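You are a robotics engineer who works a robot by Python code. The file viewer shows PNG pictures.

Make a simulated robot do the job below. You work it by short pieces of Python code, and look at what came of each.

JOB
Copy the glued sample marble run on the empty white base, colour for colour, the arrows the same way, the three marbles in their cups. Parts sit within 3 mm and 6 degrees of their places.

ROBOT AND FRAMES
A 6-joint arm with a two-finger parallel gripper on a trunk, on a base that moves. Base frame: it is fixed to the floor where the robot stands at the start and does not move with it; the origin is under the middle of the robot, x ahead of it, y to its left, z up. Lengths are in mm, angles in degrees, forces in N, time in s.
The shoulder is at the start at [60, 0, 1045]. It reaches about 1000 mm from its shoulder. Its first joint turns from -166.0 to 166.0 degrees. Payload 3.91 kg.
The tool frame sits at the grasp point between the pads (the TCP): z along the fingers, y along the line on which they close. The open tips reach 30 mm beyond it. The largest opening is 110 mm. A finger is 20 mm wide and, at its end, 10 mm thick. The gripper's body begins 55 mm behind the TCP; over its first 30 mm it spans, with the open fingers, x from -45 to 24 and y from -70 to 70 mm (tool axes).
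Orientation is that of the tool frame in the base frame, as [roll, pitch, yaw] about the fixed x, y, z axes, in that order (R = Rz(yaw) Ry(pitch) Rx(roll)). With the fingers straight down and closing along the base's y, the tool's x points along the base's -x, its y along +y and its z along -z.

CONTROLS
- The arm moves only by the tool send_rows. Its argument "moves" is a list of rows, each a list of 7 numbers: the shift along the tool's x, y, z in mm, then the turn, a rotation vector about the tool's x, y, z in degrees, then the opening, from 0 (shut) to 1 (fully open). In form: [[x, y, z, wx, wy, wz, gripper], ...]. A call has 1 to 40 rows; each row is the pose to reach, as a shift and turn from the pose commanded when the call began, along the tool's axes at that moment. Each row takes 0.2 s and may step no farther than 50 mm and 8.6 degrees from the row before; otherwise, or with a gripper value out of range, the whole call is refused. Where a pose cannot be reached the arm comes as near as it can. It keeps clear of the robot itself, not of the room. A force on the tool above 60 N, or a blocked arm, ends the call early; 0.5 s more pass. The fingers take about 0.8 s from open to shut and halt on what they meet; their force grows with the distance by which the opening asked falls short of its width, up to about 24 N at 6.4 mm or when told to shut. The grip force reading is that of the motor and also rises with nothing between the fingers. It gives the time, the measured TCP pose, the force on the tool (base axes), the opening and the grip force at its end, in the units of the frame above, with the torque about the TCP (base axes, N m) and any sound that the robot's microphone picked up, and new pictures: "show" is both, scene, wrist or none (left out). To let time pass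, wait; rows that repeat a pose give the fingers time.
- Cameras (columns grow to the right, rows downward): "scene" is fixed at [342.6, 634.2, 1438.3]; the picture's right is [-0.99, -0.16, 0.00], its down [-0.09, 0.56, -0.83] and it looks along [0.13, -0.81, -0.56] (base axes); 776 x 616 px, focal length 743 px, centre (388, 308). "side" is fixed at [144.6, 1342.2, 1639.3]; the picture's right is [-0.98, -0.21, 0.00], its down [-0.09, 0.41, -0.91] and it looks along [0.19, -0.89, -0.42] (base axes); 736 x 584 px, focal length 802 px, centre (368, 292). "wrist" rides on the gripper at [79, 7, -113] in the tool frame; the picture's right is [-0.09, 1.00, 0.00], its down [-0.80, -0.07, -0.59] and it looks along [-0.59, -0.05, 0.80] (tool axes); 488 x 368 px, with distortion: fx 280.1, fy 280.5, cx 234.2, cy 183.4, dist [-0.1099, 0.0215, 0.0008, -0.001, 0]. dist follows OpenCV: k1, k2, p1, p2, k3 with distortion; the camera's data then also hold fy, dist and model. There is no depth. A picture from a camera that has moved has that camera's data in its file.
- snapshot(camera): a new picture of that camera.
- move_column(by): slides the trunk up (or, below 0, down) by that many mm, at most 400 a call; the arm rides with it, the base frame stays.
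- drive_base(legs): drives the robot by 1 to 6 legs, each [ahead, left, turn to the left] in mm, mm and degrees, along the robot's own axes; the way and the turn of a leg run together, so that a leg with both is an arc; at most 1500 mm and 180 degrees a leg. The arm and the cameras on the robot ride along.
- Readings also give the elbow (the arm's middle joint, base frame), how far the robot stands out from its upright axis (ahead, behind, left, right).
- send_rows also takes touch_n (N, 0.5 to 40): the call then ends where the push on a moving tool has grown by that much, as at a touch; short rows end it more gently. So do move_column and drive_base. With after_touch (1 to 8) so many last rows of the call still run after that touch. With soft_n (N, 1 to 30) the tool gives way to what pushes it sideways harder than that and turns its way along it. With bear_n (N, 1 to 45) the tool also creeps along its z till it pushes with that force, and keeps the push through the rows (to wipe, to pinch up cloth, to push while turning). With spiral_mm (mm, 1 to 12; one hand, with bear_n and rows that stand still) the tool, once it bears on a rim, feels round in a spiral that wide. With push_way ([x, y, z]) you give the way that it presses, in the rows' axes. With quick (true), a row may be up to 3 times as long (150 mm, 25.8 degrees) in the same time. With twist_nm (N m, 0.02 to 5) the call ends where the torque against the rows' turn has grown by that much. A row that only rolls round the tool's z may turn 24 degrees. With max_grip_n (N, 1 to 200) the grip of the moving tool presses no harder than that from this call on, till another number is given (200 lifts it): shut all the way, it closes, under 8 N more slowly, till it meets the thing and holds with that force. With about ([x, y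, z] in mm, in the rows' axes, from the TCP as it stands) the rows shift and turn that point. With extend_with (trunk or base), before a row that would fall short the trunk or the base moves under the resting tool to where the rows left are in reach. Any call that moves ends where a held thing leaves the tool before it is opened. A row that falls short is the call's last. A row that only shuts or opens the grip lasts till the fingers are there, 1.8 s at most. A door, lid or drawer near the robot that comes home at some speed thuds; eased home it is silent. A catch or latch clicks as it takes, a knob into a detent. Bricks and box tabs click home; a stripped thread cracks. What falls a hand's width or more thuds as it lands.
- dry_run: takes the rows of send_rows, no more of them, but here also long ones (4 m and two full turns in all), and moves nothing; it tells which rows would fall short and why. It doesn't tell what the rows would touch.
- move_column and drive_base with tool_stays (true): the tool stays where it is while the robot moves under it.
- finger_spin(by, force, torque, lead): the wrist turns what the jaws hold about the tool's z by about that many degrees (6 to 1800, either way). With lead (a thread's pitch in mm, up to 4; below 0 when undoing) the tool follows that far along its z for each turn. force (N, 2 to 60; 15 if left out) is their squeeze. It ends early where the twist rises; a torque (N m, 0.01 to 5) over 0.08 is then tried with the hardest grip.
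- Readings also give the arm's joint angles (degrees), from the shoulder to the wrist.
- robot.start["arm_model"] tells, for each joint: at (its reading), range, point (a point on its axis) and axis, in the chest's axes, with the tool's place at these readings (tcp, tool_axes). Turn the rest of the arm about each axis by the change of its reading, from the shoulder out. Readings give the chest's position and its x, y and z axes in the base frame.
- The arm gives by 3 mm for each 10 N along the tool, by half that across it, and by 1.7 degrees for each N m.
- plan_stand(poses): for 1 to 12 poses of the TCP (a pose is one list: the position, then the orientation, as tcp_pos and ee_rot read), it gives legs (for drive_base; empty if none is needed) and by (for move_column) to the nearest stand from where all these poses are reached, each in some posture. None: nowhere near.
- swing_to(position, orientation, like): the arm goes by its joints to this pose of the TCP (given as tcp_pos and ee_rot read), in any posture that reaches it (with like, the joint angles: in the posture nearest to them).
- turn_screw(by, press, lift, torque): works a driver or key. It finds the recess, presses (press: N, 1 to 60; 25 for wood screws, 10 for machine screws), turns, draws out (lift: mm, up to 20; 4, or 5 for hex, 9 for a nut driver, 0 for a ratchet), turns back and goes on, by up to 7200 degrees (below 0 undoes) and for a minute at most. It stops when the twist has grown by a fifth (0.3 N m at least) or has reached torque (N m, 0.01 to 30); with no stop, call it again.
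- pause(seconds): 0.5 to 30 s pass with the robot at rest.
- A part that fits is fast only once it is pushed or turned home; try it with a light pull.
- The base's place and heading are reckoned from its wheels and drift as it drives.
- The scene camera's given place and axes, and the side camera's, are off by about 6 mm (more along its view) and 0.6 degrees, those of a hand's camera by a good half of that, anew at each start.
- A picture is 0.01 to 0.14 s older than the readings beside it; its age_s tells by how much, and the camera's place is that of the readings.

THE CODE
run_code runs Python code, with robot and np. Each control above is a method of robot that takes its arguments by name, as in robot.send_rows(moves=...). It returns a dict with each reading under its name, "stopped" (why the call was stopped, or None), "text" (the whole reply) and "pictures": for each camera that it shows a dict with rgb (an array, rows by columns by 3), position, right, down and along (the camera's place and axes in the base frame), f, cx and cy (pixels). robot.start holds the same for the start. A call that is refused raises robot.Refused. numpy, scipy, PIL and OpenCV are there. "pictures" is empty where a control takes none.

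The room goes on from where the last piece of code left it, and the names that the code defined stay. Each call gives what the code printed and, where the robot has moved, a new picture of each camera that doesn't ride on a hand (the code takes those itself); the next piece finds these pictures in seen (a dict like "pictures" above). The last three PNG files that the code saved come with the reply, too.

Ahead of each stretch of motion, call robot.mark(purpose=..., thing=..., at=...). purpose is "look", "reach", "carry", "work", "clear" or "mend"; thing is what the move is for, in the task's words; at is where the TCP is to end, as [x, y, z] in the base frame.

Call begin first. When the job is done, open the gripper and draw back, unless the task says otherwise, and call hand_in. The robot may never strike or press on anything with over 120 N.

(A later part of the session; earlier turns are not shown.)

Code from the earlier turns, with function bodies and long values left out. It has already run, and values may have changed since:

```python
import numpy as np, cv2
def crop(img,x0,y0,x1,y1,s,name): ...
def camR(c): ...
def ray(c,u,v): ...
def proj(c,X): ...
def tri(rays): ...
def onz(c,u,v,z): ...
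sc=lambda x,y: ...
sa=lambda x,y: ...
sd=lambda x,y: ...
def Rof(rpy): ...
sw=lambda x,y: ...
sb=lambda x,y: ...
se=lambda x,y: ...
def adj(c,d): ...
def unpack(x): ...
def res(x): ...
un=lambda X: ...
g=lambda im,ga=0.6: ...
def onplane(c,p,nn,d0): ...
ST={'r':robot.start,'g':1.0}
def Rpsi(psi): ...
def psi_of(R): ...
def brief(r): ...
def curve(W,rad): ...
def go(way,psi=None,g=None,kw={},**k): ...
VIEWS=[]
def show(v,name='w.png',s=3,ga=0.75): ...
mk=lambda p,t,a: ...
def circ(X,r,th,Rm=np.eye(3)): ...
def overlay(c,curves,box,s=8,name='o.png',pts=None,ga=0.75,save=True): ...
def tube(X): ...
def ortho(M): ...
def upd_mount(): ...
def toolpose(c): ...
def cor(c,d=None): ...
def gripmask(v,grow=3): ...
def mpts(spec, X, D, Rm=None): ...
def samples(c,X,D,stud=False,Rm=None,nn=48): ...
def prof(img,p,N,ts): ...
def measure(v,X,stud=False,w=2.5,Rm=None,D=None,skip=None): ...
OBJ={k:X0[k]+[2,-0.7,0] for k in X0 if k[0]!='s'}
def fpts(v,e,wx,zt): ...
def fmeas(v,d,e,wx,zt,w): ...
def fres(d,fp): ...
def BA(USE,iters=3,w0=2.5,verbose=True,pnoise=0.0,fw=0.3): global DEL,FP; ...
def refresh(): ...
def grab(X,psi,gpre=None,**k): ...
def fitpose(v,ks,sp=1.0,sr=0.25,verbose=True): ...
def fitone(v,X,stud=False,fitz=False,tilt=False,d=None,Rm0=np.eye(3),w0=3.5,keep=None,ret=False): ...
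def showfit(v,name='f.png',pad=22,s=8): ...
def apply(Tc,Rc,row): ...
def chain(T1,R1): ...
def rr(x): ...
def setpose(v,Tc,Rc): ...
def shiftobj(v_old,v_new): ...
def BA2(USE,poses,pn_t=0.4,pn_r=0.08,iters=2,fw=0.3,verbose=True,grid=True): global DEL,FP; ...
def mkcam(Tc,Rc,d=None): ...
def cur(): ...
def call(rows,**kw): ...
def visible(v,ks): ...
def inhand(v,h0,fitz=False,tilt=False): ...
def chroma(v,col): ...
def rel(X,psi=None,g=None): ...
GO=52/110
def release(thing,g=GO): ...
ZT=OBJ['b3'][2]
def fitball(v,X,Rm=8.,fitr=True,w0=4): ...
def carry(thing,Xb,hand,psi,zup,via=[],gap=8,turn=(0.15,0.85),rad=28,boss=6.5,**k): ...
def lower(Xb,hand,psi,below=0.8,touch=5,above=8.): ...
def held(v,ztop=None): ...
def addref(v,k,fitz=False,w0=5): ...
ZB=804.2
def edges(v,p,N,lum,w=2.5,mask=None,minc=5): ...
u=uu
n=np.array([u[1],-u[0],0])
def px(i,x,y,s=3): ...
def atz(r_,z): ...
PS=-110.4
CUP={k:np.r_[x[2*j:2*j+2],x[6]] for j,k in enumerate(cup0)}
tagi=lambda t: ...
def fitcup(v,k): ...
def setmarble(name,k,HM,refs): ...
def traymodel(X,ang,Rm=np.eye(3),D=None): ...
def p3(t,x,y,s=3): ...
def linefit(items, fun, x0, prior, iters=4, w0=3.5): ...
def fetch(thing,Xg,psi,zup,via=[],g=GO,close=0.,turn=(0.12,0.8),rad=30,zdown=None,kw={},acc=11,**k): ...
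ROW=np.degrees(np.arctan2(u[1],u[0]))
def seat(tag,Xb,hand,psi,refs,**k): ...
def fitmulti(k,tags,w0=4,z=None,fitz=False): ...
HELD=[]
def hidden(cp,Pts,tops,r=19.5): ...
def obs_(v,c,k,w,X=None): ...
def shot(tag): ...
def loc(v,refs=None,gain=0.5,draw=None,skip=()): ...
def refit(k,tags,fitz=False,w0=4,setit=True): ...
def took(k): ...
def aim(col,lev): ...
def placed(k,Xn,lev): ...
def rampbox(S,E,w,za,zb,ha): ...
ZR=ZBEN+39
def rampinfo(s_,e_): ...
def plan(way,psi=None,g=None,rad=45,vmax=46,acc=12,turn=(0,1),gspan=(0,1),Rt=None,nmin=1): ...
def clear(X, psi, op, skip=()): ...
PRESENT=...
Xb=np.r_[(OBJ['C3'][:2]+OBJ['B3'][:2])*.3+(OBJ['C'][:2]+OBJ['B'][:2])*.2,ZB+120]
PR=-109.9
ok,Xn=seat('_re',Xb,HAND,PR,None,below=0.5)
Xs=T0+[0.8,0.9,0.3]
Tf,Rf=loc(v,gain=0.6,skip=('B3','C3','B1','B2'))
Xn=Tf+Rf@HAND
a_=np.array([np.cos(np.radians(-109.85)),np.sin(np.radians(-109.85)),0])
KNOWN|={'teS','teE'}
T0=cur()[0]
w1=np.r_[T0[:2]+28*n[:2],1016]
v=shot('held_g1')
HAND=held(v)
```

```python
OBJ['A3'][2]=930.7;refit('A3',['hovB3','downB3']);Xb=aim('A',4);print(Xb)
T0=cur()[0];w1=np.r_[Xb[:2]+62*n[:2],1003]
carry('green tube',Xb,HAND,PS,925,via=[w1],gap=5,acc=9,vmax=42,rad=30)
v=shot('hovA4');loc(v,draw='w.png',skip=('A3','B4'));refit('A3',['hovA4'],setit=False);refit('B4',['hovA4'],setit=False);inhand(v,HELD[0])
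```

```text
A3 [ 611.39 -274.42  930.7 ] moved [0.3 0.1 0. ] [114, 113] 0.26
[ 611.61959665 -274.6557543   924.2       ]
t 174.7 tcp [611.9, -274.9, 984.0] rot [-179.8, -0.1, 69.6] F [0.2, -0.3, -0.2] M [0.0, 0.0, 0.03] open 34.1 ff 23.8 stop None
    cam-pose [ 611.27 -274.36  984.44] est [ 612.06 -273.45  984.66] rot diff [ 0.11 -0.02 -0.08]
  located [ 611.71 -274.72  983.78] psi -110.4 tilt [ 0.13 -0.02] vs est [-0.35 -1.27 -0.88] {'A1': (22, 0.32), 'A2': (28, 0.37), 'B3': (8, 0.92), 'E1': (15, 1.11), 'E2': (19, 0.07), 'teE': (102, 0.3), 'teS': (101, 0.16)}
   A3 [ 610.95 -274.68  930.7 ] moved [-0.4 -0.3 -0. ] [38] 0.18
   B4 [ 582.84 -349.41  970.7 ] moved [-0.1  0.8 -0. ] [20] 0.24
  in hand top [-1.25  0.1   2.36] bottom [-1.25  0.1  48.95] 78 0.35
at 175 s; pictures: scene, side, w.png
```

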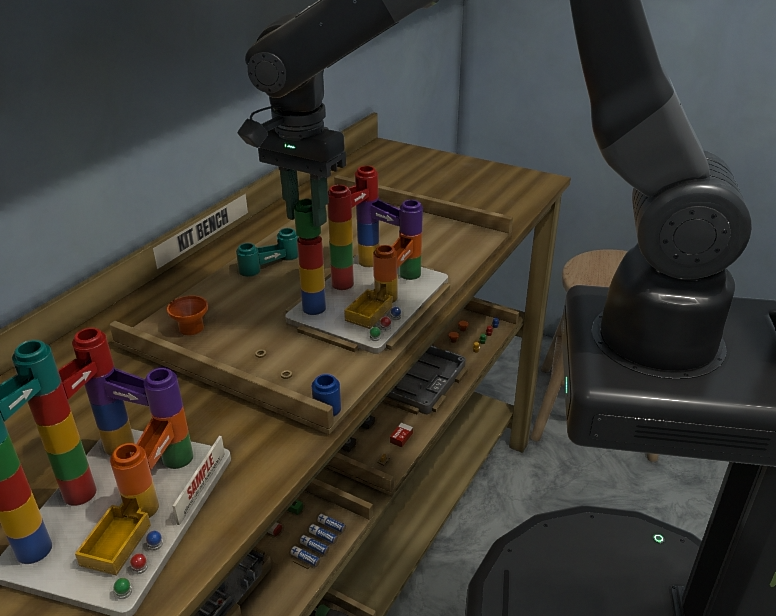

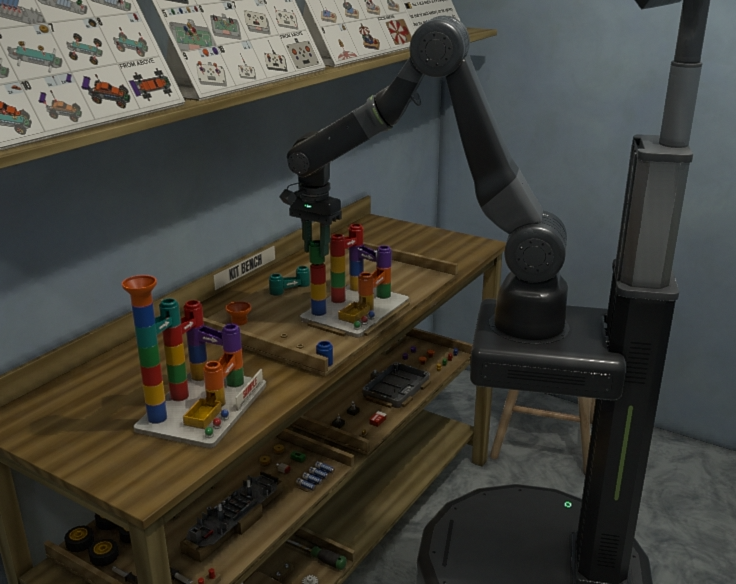

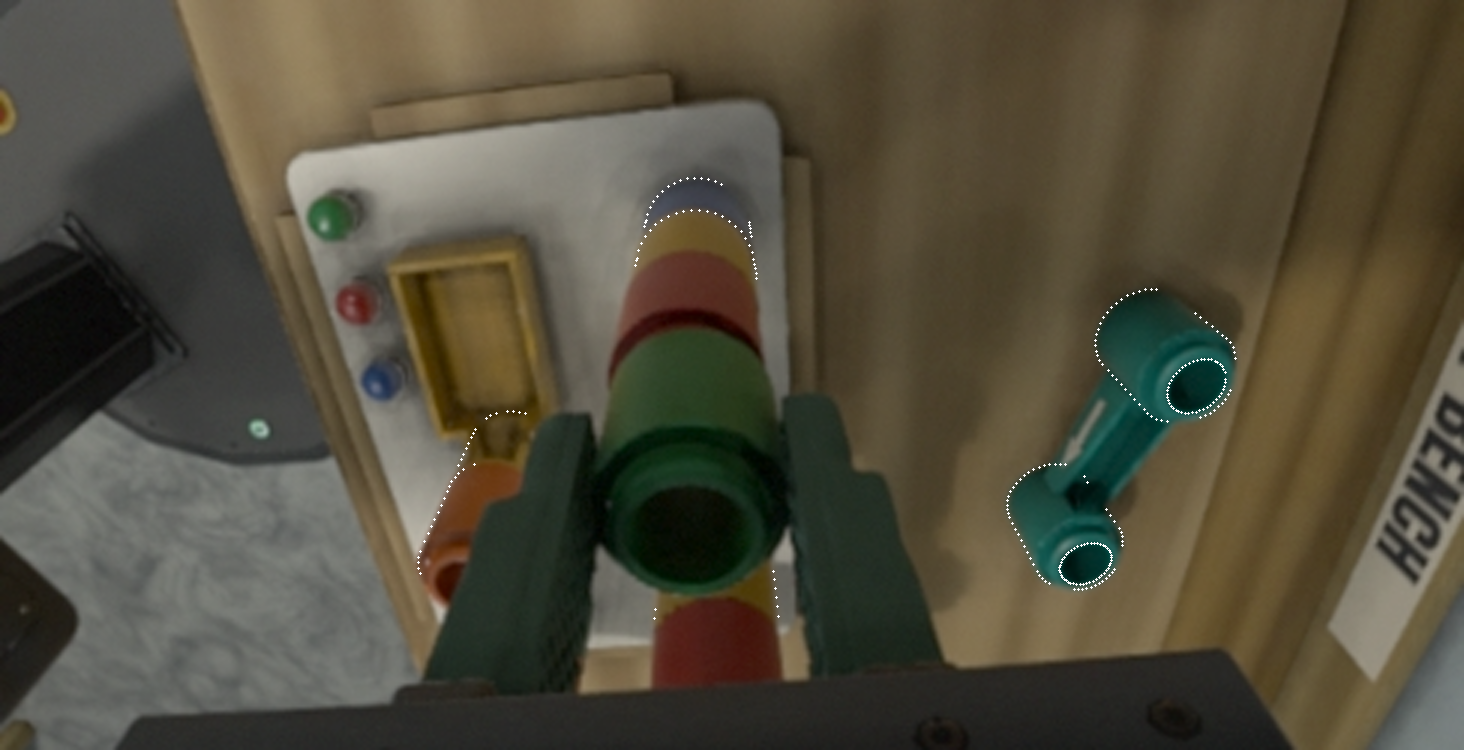

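```python
OBJ['A3'][:2]=[611.15,-274.55];Xb=aim('A',4);HAND=np.array([-1.25,0.05,48.8])
ok,Xn=seat('A4',Xb,HAND,PS,None,below=0.5)
if ok: placed('A4',Xn,4);HELD[:]=[];release('green tube')
refit('teE',['hov_re','down_re','hovA4','downA4']);refit('teS',['hov_re','down_re','hovA4','downA4']);mid,ang,L=rampinfo('teS','teE');print(mid,ang,L)
def pathcheck(way,psi,g,skip=(),**k):
    rows,pp=plan(way,psi,g,**k);T0,R0=cur();pp=np.vstack([np.r_[T0,psi_of(R0)],pp]);gs=[ST['g']]+[w[6] for w in rows];out=[]
    for i in range(len(pp)-1):
        cs=[clear((pp[i]*(1-f)+pp[i+1]*f)[:3],(pp[i]*(1-f)+pp[i+1]*f)[3],110*max(gs[i],gs[i+1]),skip) for f in(.25,.5,.75,1)]
        out.append((round(pp[i+1][:3]@u),round(pp[i+1][:3]@n),round(pp[i+1][2]),min(cs)))
    print(out)
T0=cur()[0];w1=np.r_[T0[:2]+66*n[:2]-12*u[:2],1018]
pathcheck([[*T0[:2],1026],w1,[*mid[:2],912],[*mid[:2],ZR]],ang,44/110,rad=17,turn=(0.3,0.8),gspan=(0.2,0.6),acc=11,skip=('teS','teE'))
```

```text
seat tcp [ 611.89 -273.53  973.  ]
t 176.5 tcp [612.9, -273.7, 973.6] rot [-179.8, 0.0, 69.6] F [0.5, -1.1, 0.4] M [-0.01, 0.02, 0.03] open 34.1 ff 23.9 stop stopped in row 5: the force on the tool changed by as much as was asked; the commanded pose now lies on the row's line, as far along as the tool got
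    stopped in row 5: the force on the tool changed by as much as was asked; the commanded pose now lies on the row's line, as far along as the tool got
    cam-pose [ 611.54 -274.02  973.61] est [ 612.22 -273.86  973.61] rot diff [ 0.08 -0.15 -0.07]
  located [ 612.4  -273.79  973.22] psi -110.36 tilt [ 0.11 -0.07] vs est [ 0.51 -0.25 -0.38] {'A1': (26, 0.43), 'A2': (29, 0.42), 'A3': (32, 0.27), 'B3': (13, 0.87), 'B4': (20, 0.92), 'E1': (16, 1.14), 'E2': (19, 0.1), 'teE': (104, 0.26), 'teS': (105, 0.18)}
  part foot off by [ 0.4  -0.28  0.23]
t 177.2 tcp [613.0, -274.0, 973.9] rot [-179.7, 0.0, 69.6] F [-0.1, -0.3, -0.1] M [0.02, 0.03, 0.03] open 52.2 ff 0.0 stop None
    mean force: [-0.14, -0.12, -0.05]
    cam-pose [ 611.71 -274.41  973.84] est [ 612.15 -273.66  973.61] rot diff [ 0.11 -0.14 -0.06]
   teE [ 700.38 -445.96  839.37] moved [ 0.  -0.1  0. ] [86, 84, 102, 104] 0.23
   teS [ 751.36 -384.59  839.37] moved [ 0.1 -0.  -0. ] [32, 31, 101, 105] 0.18
[ 725.86867115 -415.27829707  839.36845308] -129.71701508275137 79.78399354338026
[(-43, 669, 979, (7.8, 'A4')), (-43, 669, 996, (7.8, 'A4')), (-44, 674, 1022, (7.2, 'A4')), (-50, 711, 1021, (20.3, 'A4')), (-66, 748, 1003, (12.8, 'A4')), (-88, 772, 975, (30.3, 'A4')), (-109, 796, 947, (43.4, 'B4')), (-131, 820, 917, (43.5, 'B4')), (-136, 825, 881, (56.9, 'B4')), (-136, 825, 853, (60.5, 'B4~')), (-136, 825, 837, (60.5, 'B4~')), (-136, 825, 831, (60.5, 'B4~'))]
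at 177 s; pictures: scene, side
```

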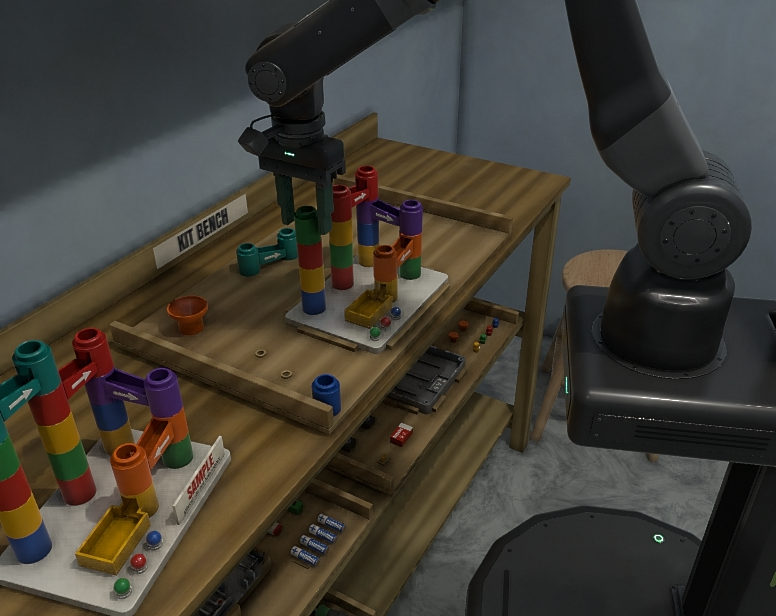

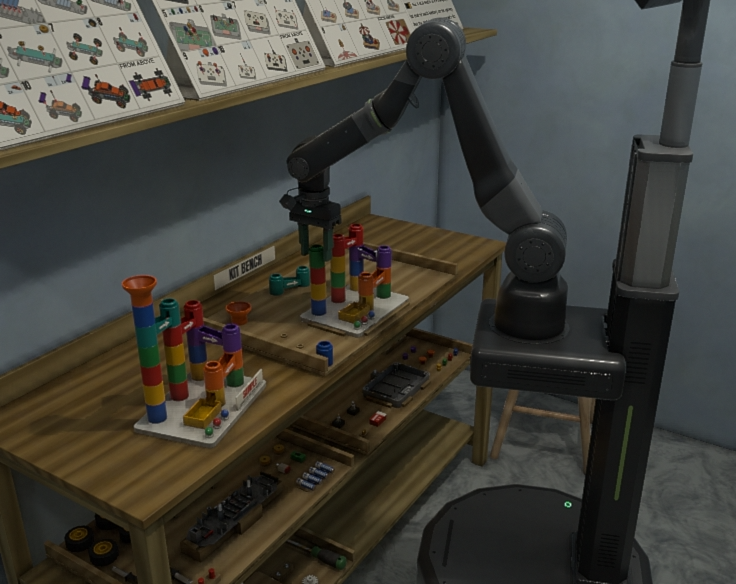

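```python
T0=cur()[0];w1=np.r_[T0[:2]+70*n[:2]-8*u[:2],1020]
fetch('teal ramp',[*mid[:2],ZR-0.5],ang,1032,via=[w1],g=46/110,zdown=912,rad=18,turn=(0.3,0.8),vmax=36,acc=8)
PRESENT-={'teS','teE'};HELD[:]=[[40,0,-8],[-40,0,-8]]
v=shot('held_te');loc(v,draw='w.png')
Tt,Rt=v['fit'];top,bot=inhand(v,[40,0,Tt[2]-ZT+0.2]);inhand(v,top,fitz=2);showfit(v)
```

```text
t 181.6 tcp [725.9, -417.1, 829.3] rot [180.0, -0.1, 50.5] F [-0.6, 0.4, -0.6] M [-0.01, 0.01, -0.03] open 23.5 ff 24.2 stop None
    cam-pose [ 724.8  -416.83  829.84] est [ 725.87 -415.28  830.87] rot diff [-0.04  0.19 -0.33]
  located [ 725.18 -416.26  830.51] psi -129.52 tilt [0.01 0.1 ] vs est [-0.69 -0.98 -0.35] {'B1': (24, 0.17)}
  in hand top [40.18  0.24 -8.65] bottom [40.18  0.24 37.94] 104 0.53
  in hand top [40.02  0.22 -8.36] bottom [40.02  0.22 38.24] 104 0.66
at 182 s; pictures: scene, side, w.png, f.png
```

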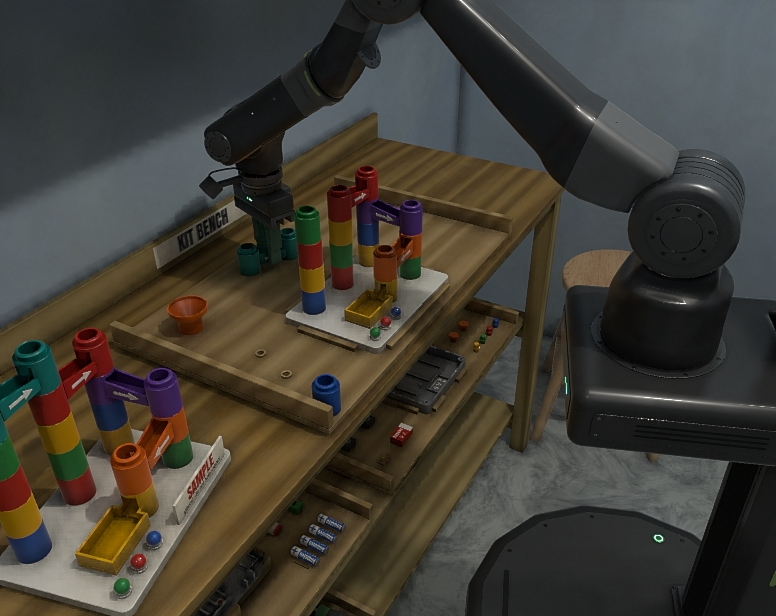

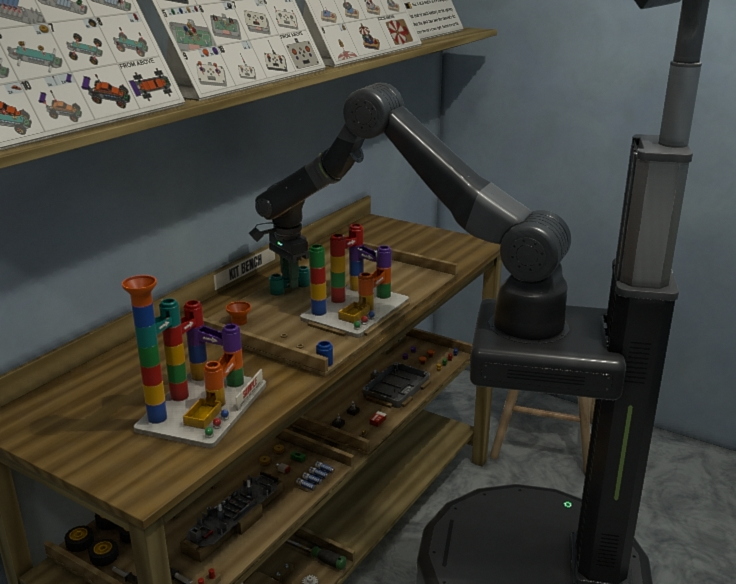

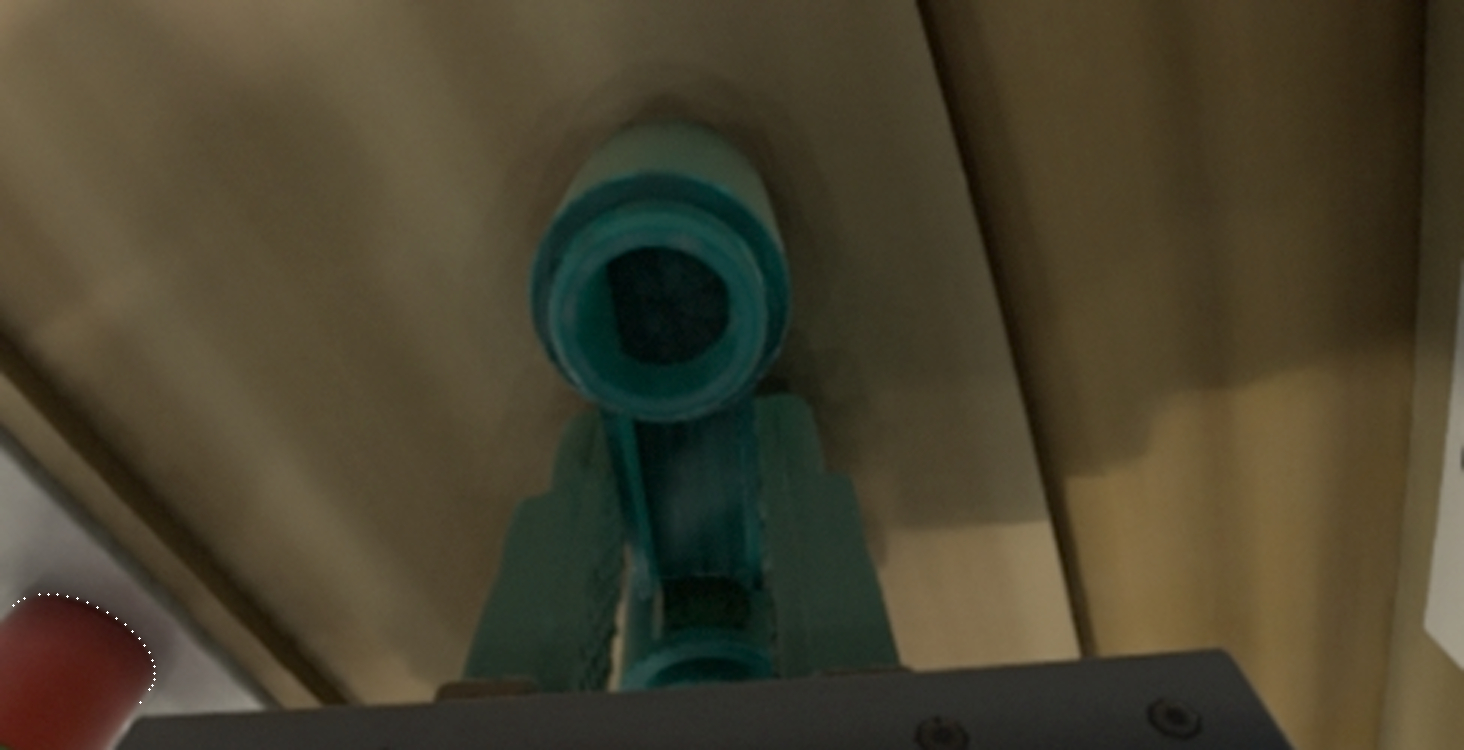

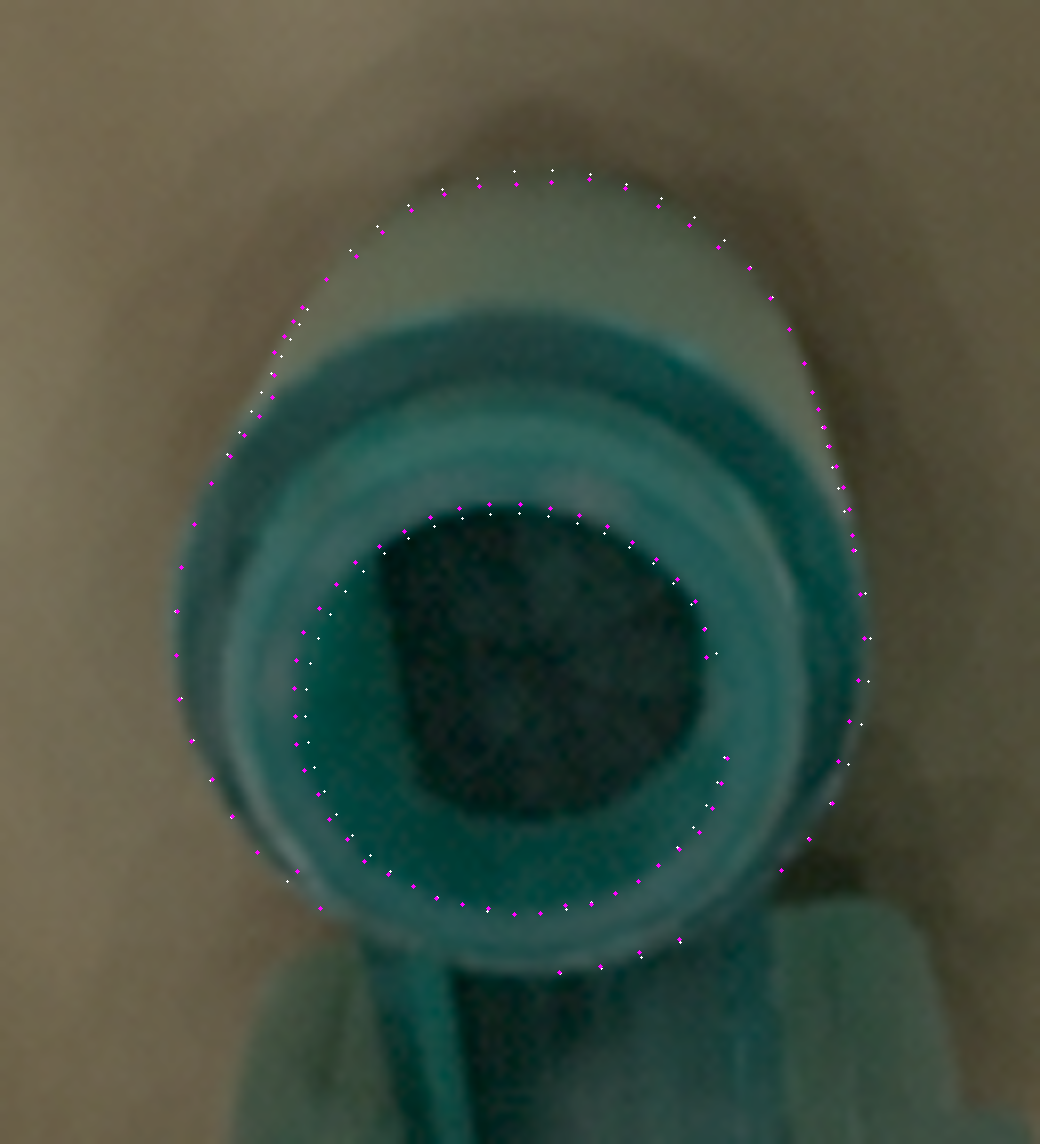

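```python
HAND=np.array([0.2,0.1,38.0]);HELD[:]=[HAND+[40,0.1,-46.6],HAND+[-40,0,-46.6]]
OBJ['B4'][:2]=[582.9,-349.9];print(OBJ['A4'],OBJ['B4'],np.linalg.norm(OBJ['A4']-OBJ['B4']))
Xb=np.r_[(OBJ['A4'][:2]+OBJ['B4'][:2])*.3+(OBJ['A'][:2]+OBJ['B'][:2])*.2,ZB+160];d_=OBJ['B4']-OBJ['A4'];PR=np.degrees(np.arctan2(d_[1],d_[0]))*.6+(ROW-180)*.4+0.1;print(Xb,PR)
T0=cur()[0];Tg=Xb-Rpsi(PR)@HAND;mk('carry','teal ramp',Tg)
go([[*T0[:2],905],np.r_[Tg[:2]+78*n[:2]-8*u[:2],1028],[*Tg[:2],1031],[*Tg[:2],Tg[2]+11.5]],psi=PR,rad=24,turn=(0.15,0.65),vmax=38,acc=8)
v=shot('hov_te');loc(v,draw='w.png',skip=('A4','B4'));refit('A4',['hov_te'],setit=False);inhand(v,HELD[0],fitz=1)
```

```text
[ 611.89882014 -275.0034896   970.7       ] [ 582.9 -349.9  970.7] 80.31449955603615
[ 597.60225966 -312.43342273  964.2       ] -110.77266772461911
t 184.7 tcp [598.4, -310.9, 1014.5] rot [179.9, 0.1, 69.3] F [-0.4, 0.5, -0.9] M [0.01, 0.02, 0.01] open 23.5 ff 24.0 stop None
    cam-pose [ 597.2  -310.94 1014.42] est [ 597.44 -312.58 1013.7 ] rot diff [-0.2  -0.03 -0.02]
  located [ 598.66 -311.97 1013.87] psi -110.74 tilt [-0.19 -0.03] vs est [1.22 0.61 0.17] {'A2': (14, 0.41), 'A3': (15, 0.09), 'E1': (11, 0.72), 'E2': (89, 0.31)}
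   A4 [ 611.67 -274.5   970.7 ] moved [-0.2  0.5  0. ] [21] 0.16
  in hand top [ 4.049e+01  1.000e-02 -8.690e+00] bottom [4.049e+01 1.000e-02 3.791e+01] 98 0.46
at 185 s; pictures: scene, side, w.png
```

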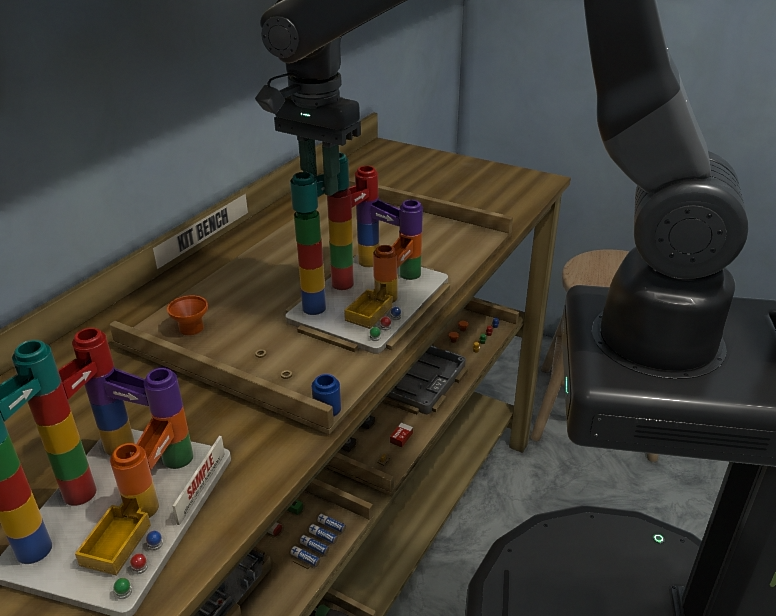

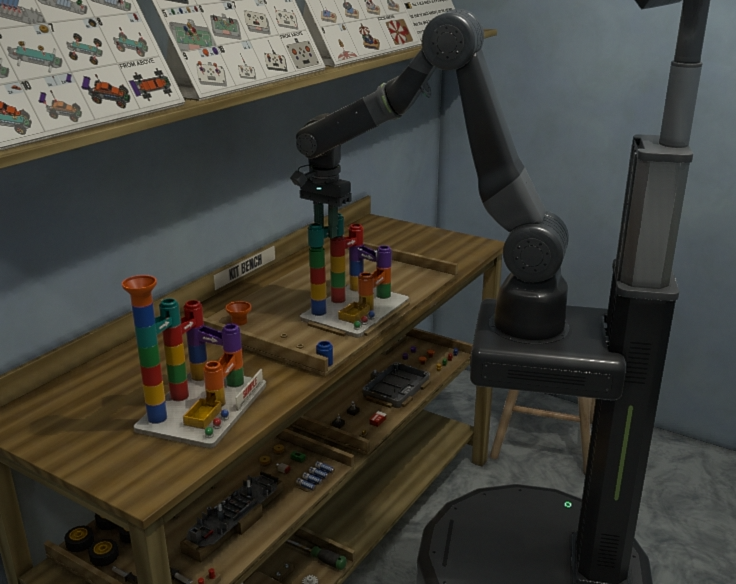

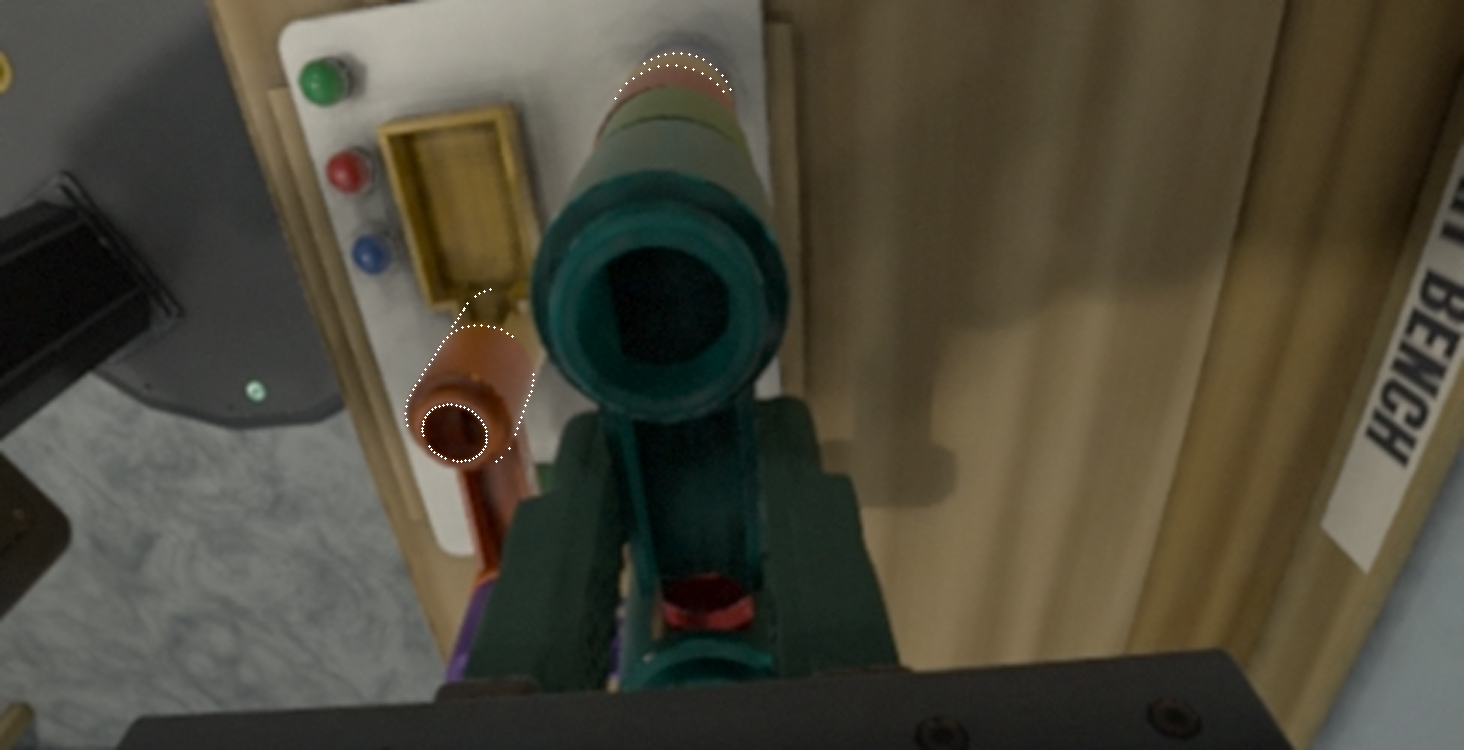

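```python
def marbles(v):
    print('  marbles off',[(fitball(v,np.r_[CUP[k][:2],814.2],Rm=7.6,w0=3)[0][:2]-CUP[k][:2]).round(1).tolist() for k in CUP])
marbles(VIEWS[-1]);marbles(tagi('hovA4'));marbles(tagi('hovA2'))
HAND=np.array([0.3,0.05,38.0])
ok,Xn=seat('_te',Xb,HAND,PR,None,below=0.5,touch=4)
v=VIEWS[-1];inhand(v,HELD[0],fitz=1);marbles(v);print(ok,'off nominal',(Xn[:2]-(OBJ['A'][:2]+OBJ['B'][:2])/2).round(2))
crop(g(robot.snapshot(camera='scene')['pictures']['scene']['rgb']),275,145,395,290,7,'a.png')
```

```text
marbles off [[-1.0, 0.0], [-1.3, 0.4], [0.1, -0.1]]
  marbles off [[-0.6, 0.4], [-1.4, 0.1], [-1.0, -0.0]]
  marbles off [[-0.3, 0.2], [-0.6, 0.2], [-0.6, -0.0]]
  seat tcp [ 597.45 -312.7  1002.2 ]
t 186.1 tcp [598.4, -312.3, 1002.1] rot [179.9, 0.0, 69.3] F [-0.1, -1.0, 0.9] M [0.13, -0.02, -0.03] open 23.5 ff 24.5 stop None
    cam-pose [ 597.78 -312.36 1001.25] est [ 597.45 -312.7  1001.7 ] rot diff [-0.23  0.09 -0.05]
  located [ 597.95 -312.41 1001.75] psi -110.75 tilt [-0.12  0.05] vs est [ 0.5   0.29 -0.24] {'A2': (14, 0.45), 'A3': (15, 0.4), 'A4': (17, 0.48), 'E1': (16, 0.52), 'E2': (92, 0.29)}
  part foot off by [ 0.58  0.29 -0.44]
  in hand top [ 4.047e+01  4.000e-02 -8.650e+00] bottom [4.047e+01 4.000e-02 3.795e+01] 90 0.41
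  marbles off [[-0.9, 0.1], [-0.6, 0.1], [-0.3, -0.3]]
True off nominal [0.28 0.26]
at 186 s; pictures: scene, side, a.png
```

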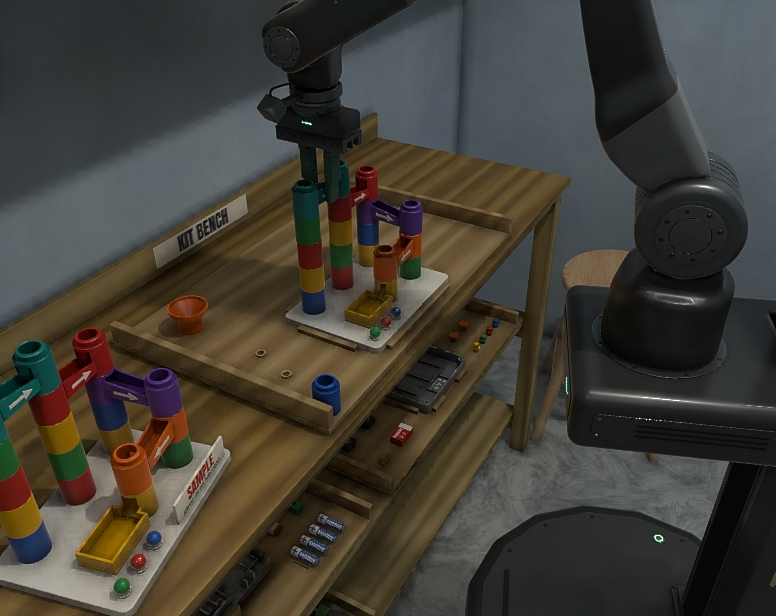

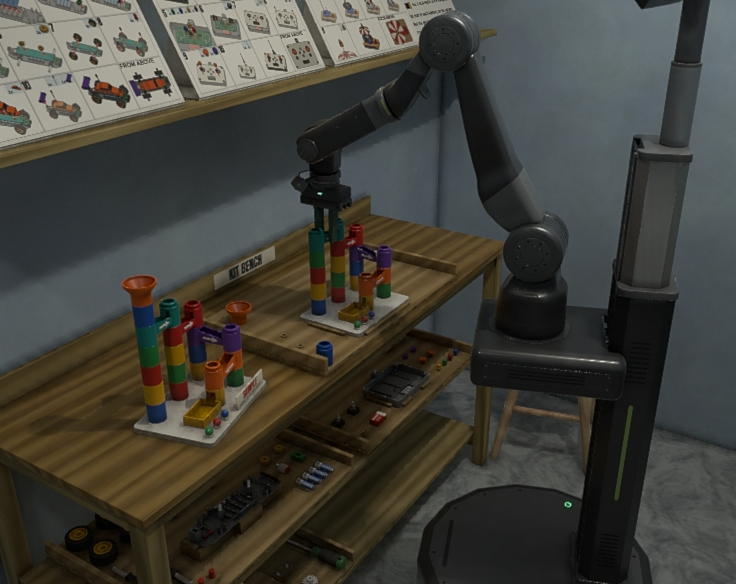

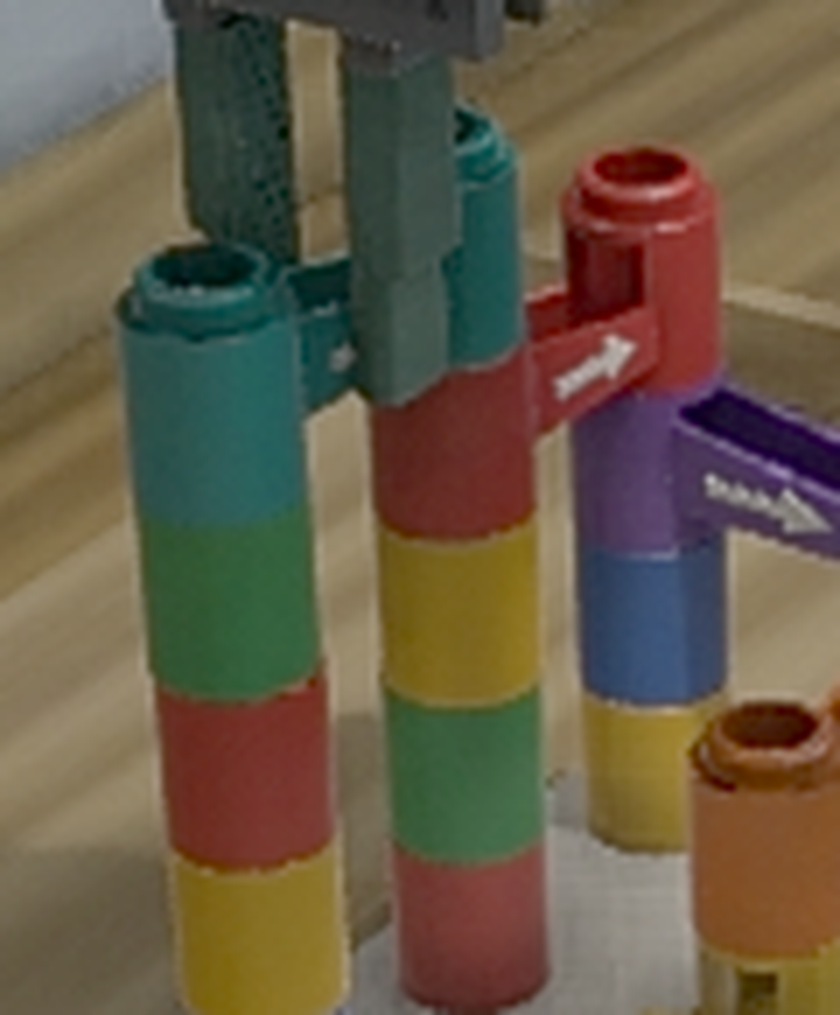

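```python
a_=np.array([np.cos(np.radians(-110.8)),np.sin(np.radians(-110.8)),0])
placed('A5',Xn-40*a_,5);placed('B5',Xn+40*a_,5);HELD[:]=[];release('teal ramp',40/110)
v=shot('rel_te');loc(v,gain=0.3,skip=('A5','B5'));refit('A5',['rel_te'],fitz=1,setit=False)
UN=lambda a,b,z:np.r_[(a*u+b*n)[:2],z]
T0=cur()[0];Xg=np.r_[OBJ['b3'][:2],ZT+0.4];w1=UN(-10,605,1064)
pathcheck([[*T0[:2],1070],w1,[*Xg[:2],915],Xg],PS,GO,rad=20,turn=(0.3,0.8),gspan=(0.2,0.6),acc=8,vmax=40,skip=('b3',))
```

```text
t 187.1 tcp [597.6, -312.6, 1001.1] rot [179.9, -0.1, 69.2] F [0.5, 0.2, 0.1] M [-0.02, 0.0, -0.04] open 39.8 ff 0.1 stop None
    mean force: [0.0, 0.5, 0.64]
    cam-pose [ 598.22 -311.34 1000.69] est [ 597.7  -312.55 1001.7 ] rot diff [-0.15  0.12 -0.03]
  located [ 597.96 -312.65 1001.19] psi -110.75 tilt [-0.11  0.07] vs est [ 0.26 -0.1  -0.51] {'A2': (14, 0.43), 'A3': (15, 0.14), 'A4': (16, 0.42), 'B3': (11, 0.76), 'B4': (17, 0.25), 'E1': (14, 0.51), 'E2': (71, 0.19)}
   A5 [ 612.26 -274.45 1010.11] moved [-0.1  0.3 -0.6] [90] 0.42
[(-84, 669, 1005, (7.8, 'A5~')), (-84, 669, 1016, (7.8, 'A5~')), (-84, 669, 1035, (7.8, 'A5~')), (-83, 668, 1060, (17.6, 'B5')), (-60, 648, 1068, (23.4, 'A5')), (-32, 624, 1066, (25.1, 'A5')), (-5, 603, 1057, (22.6, 'A5')), (19, 590, 1032, (33.3, 'A5')), (42, 577, 1006, (53.0, 'A5')), (66, 565, 980, (53.5, 'A5')), (89, 552, 954, (60.8, 'A5')), (112, 540, 928, (79.6, 'rail')), (124, 534, 899, (48.0, 'rail')), (124, 534, 873, (23.4, 'rail')), (124, 534, 855, (10.6, 'rail')), (124, 534, 843, (10.3, 'rail')), (124, 534, 840, (10.3, 'rail'))]
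at 187 s; pictures: scene, side
```

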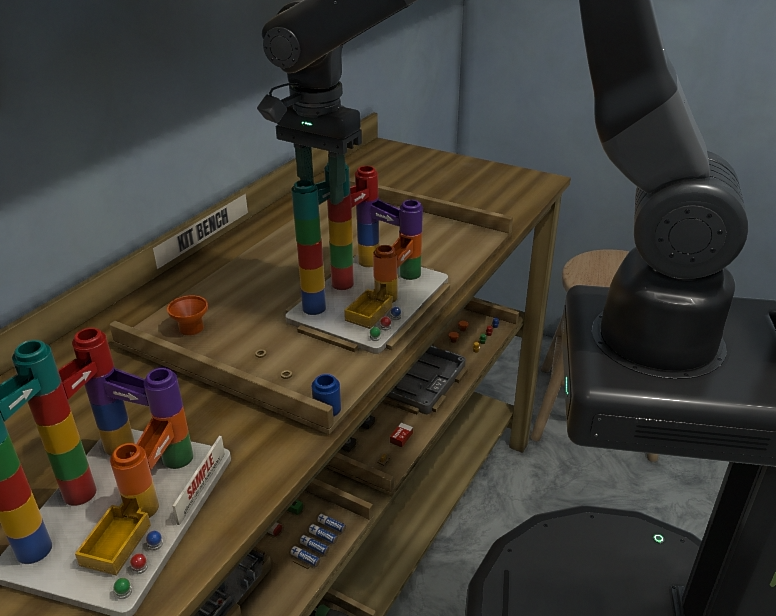

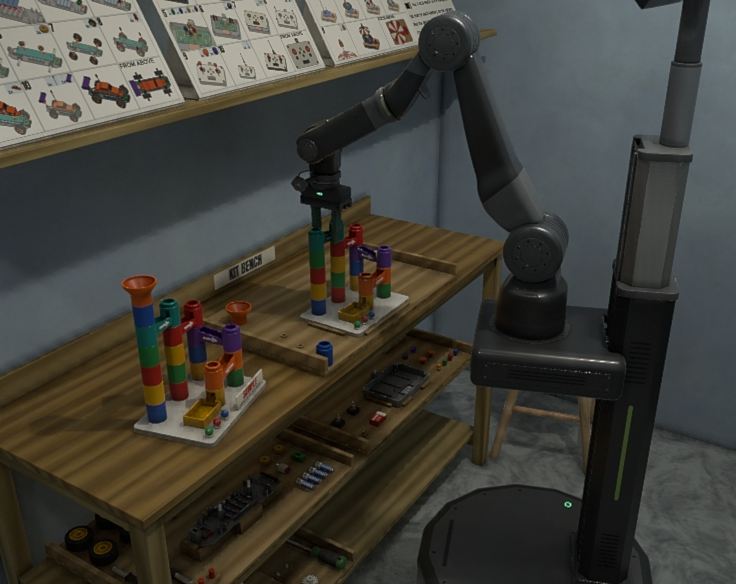

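```python
fetch('blue tube',Xg,PS,1070,via=[w1],zdown=915,rad=20,turn=(0.3,0.8),acc=8,vmax=40);took('b3')
v=shot('held_b3');loc(v,draw='w.png');HAND=held(v);inhand(v,HAND-[0,0,46.6],fitz=1.5);showfit(v);HELD[:]=[HAND-[0,0,46.6]]
```

```text
t 191.9 tcp [543.3, -69.8, 841.5] rot [-179.7, -0.1, 69.7] F [-0.2, -0.7, 1.5] M [-0.06, 0.0, -0.01] open 33.8 ff 24.0 stop None
    cam-pose [542.79 -68.86 839.69] est [543.35 -69.95 839.77] rot diff [ 0.3  -0.04 -0.07]
  located [543.15 -69.54 840.32] psi -110.36 tilt [ 0.18 -0.02] vs est [-0.2   0.42  0.55] no refs
  in hand top [-0.24 -0.1   1.2 ] bottom [-0.24 -0.1  47.8 ] 72 0.34
  in hand top [ 0.15 -0.03  0.64] bottom [ 1.500e-01 -3.000e-02  4.723e+01] 73 0.32
at 192 s; pictures: scene, side, w.png, f.png
```

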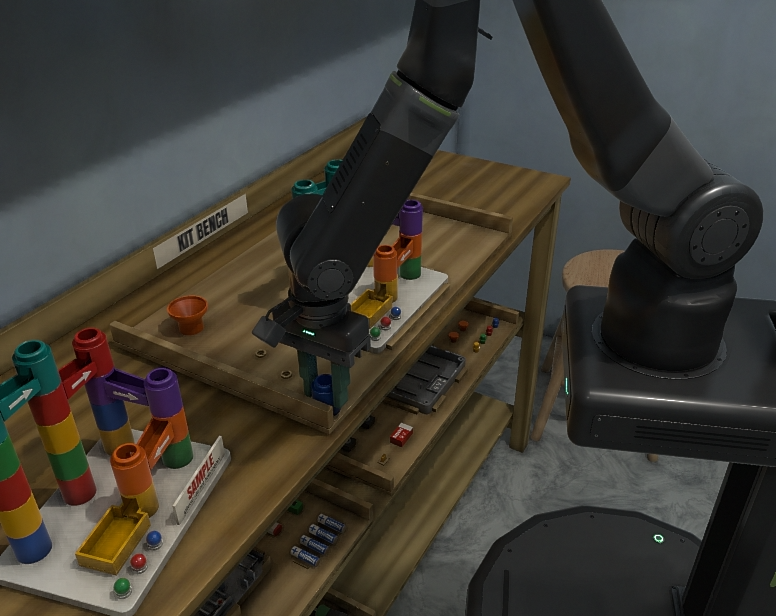

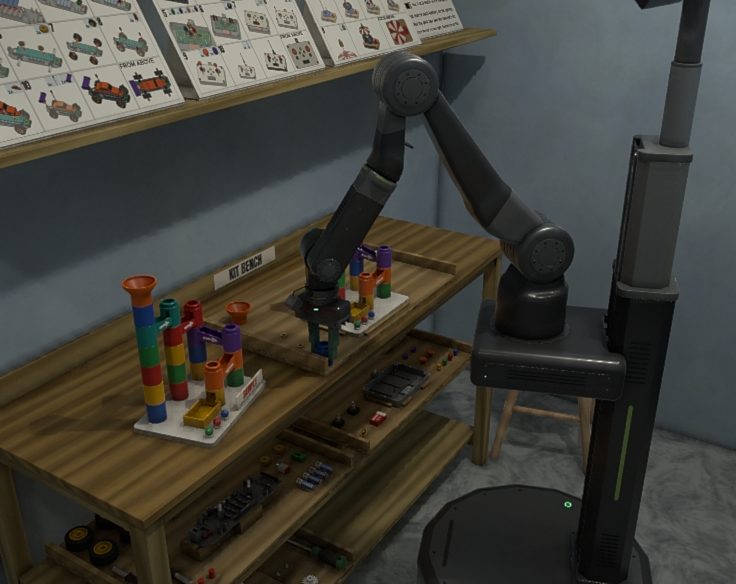

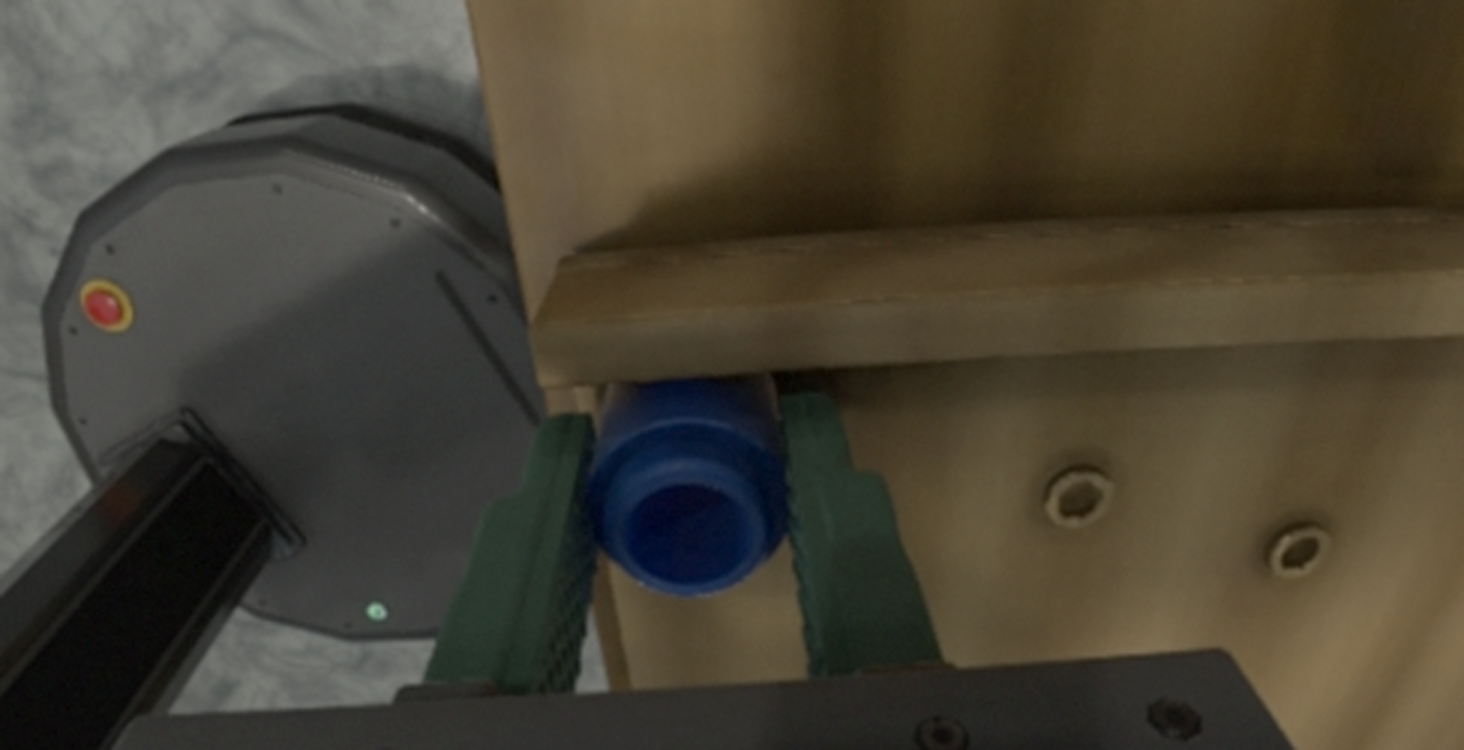

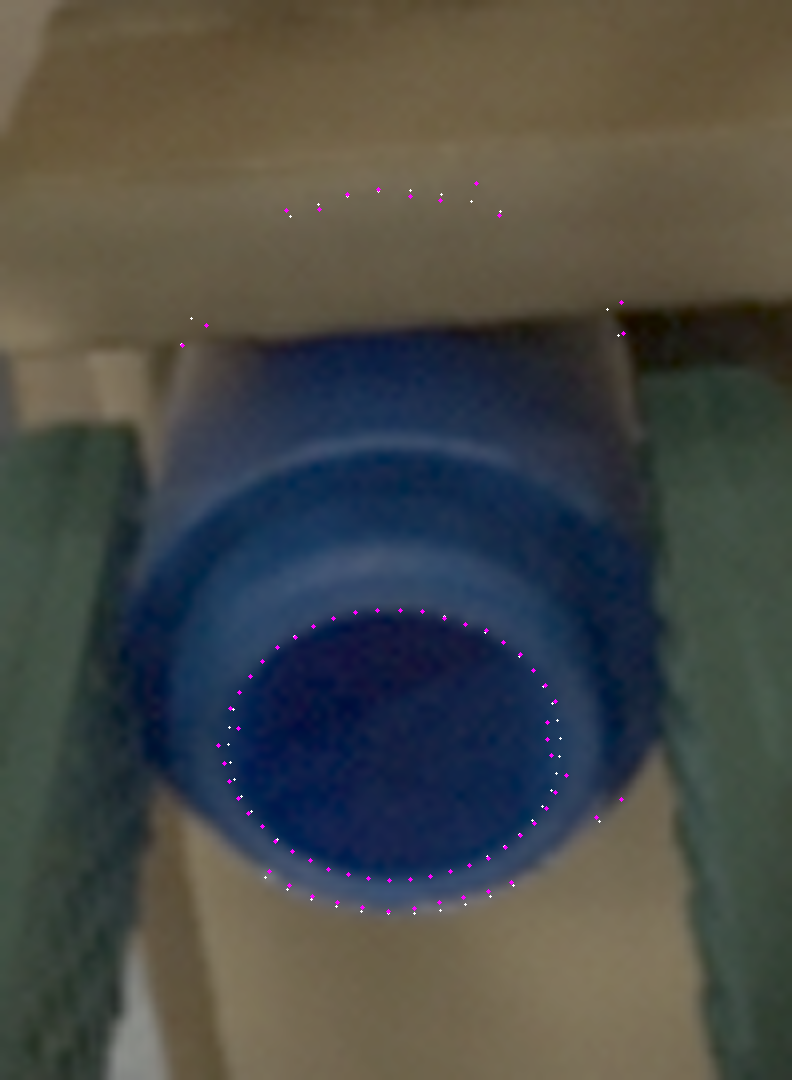

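```python
HAND=np.array([0.,0.,47.5]);HELD[:]=[HAND-[0,0,46.6]];OBJ['A5'][:2]=[612.25,-274.6]
Xb=aim('A',6);print(Xb)
carry('blue tube',Xb,HAND,PS,900,via=[UN(18,620,1079)],gap=5,acc=8,vmax=40,rad=26)
v=shot('hovA6');loc(v,draw='w.png',skip=('A5',));refit('A5',['hovA6'],setit=False);inhand(v,HELD[0]);inhand(v,HELD[0],fitz=1);marbles(v)
```

```text
[ 612.05177141 -274.74776422 1004.2       ]
t 195.2 tcp [612.1, -273.9, 1063.8] rot [-179.8, 0.3, 69.7] F [-0.8, 0.4, -0.8] M [-0.04, 0.02, -0.02] open 33.8 ff 23.7 stop None
    cam-pose [ 610.13 -273.26 1063.9 ] est [ 612.05 -274.75 1063.2 ] rot diff [ 0.13 -0.21 -0.01]
  located [ 611.46 -274.63 1063.95] psi -110.37 tilt [ 0.16 -0.19] vs est [-0.59  0.11  0.75] {'A1': (17, 0.27), 'A2': (23, 0.28), 'A3': (28, 0.23), 'A4': (28, 0.37), 'B5': (50, 0.14), 'E1': (28, 0.44), 'E2': (47, 0.18)}
   A5 [ 611.52 -276.78 1010.7 ] moved [-0.7 -2.2 -0. ] [18] 0.22
  in hand top [-0.    0.18  0.9 ] bottom [-0.    0.18 47.49] 75 0.36
  in hand top [0.56 0.19 0.06] bottom [ 0.56  0.19 46.65] 74 0.27
  marbles off [[-1.2, 0.2], [-1.3, 0.5], [-0.2, -0.0]]
at 195 s; pictures: scene, side, w.png
```

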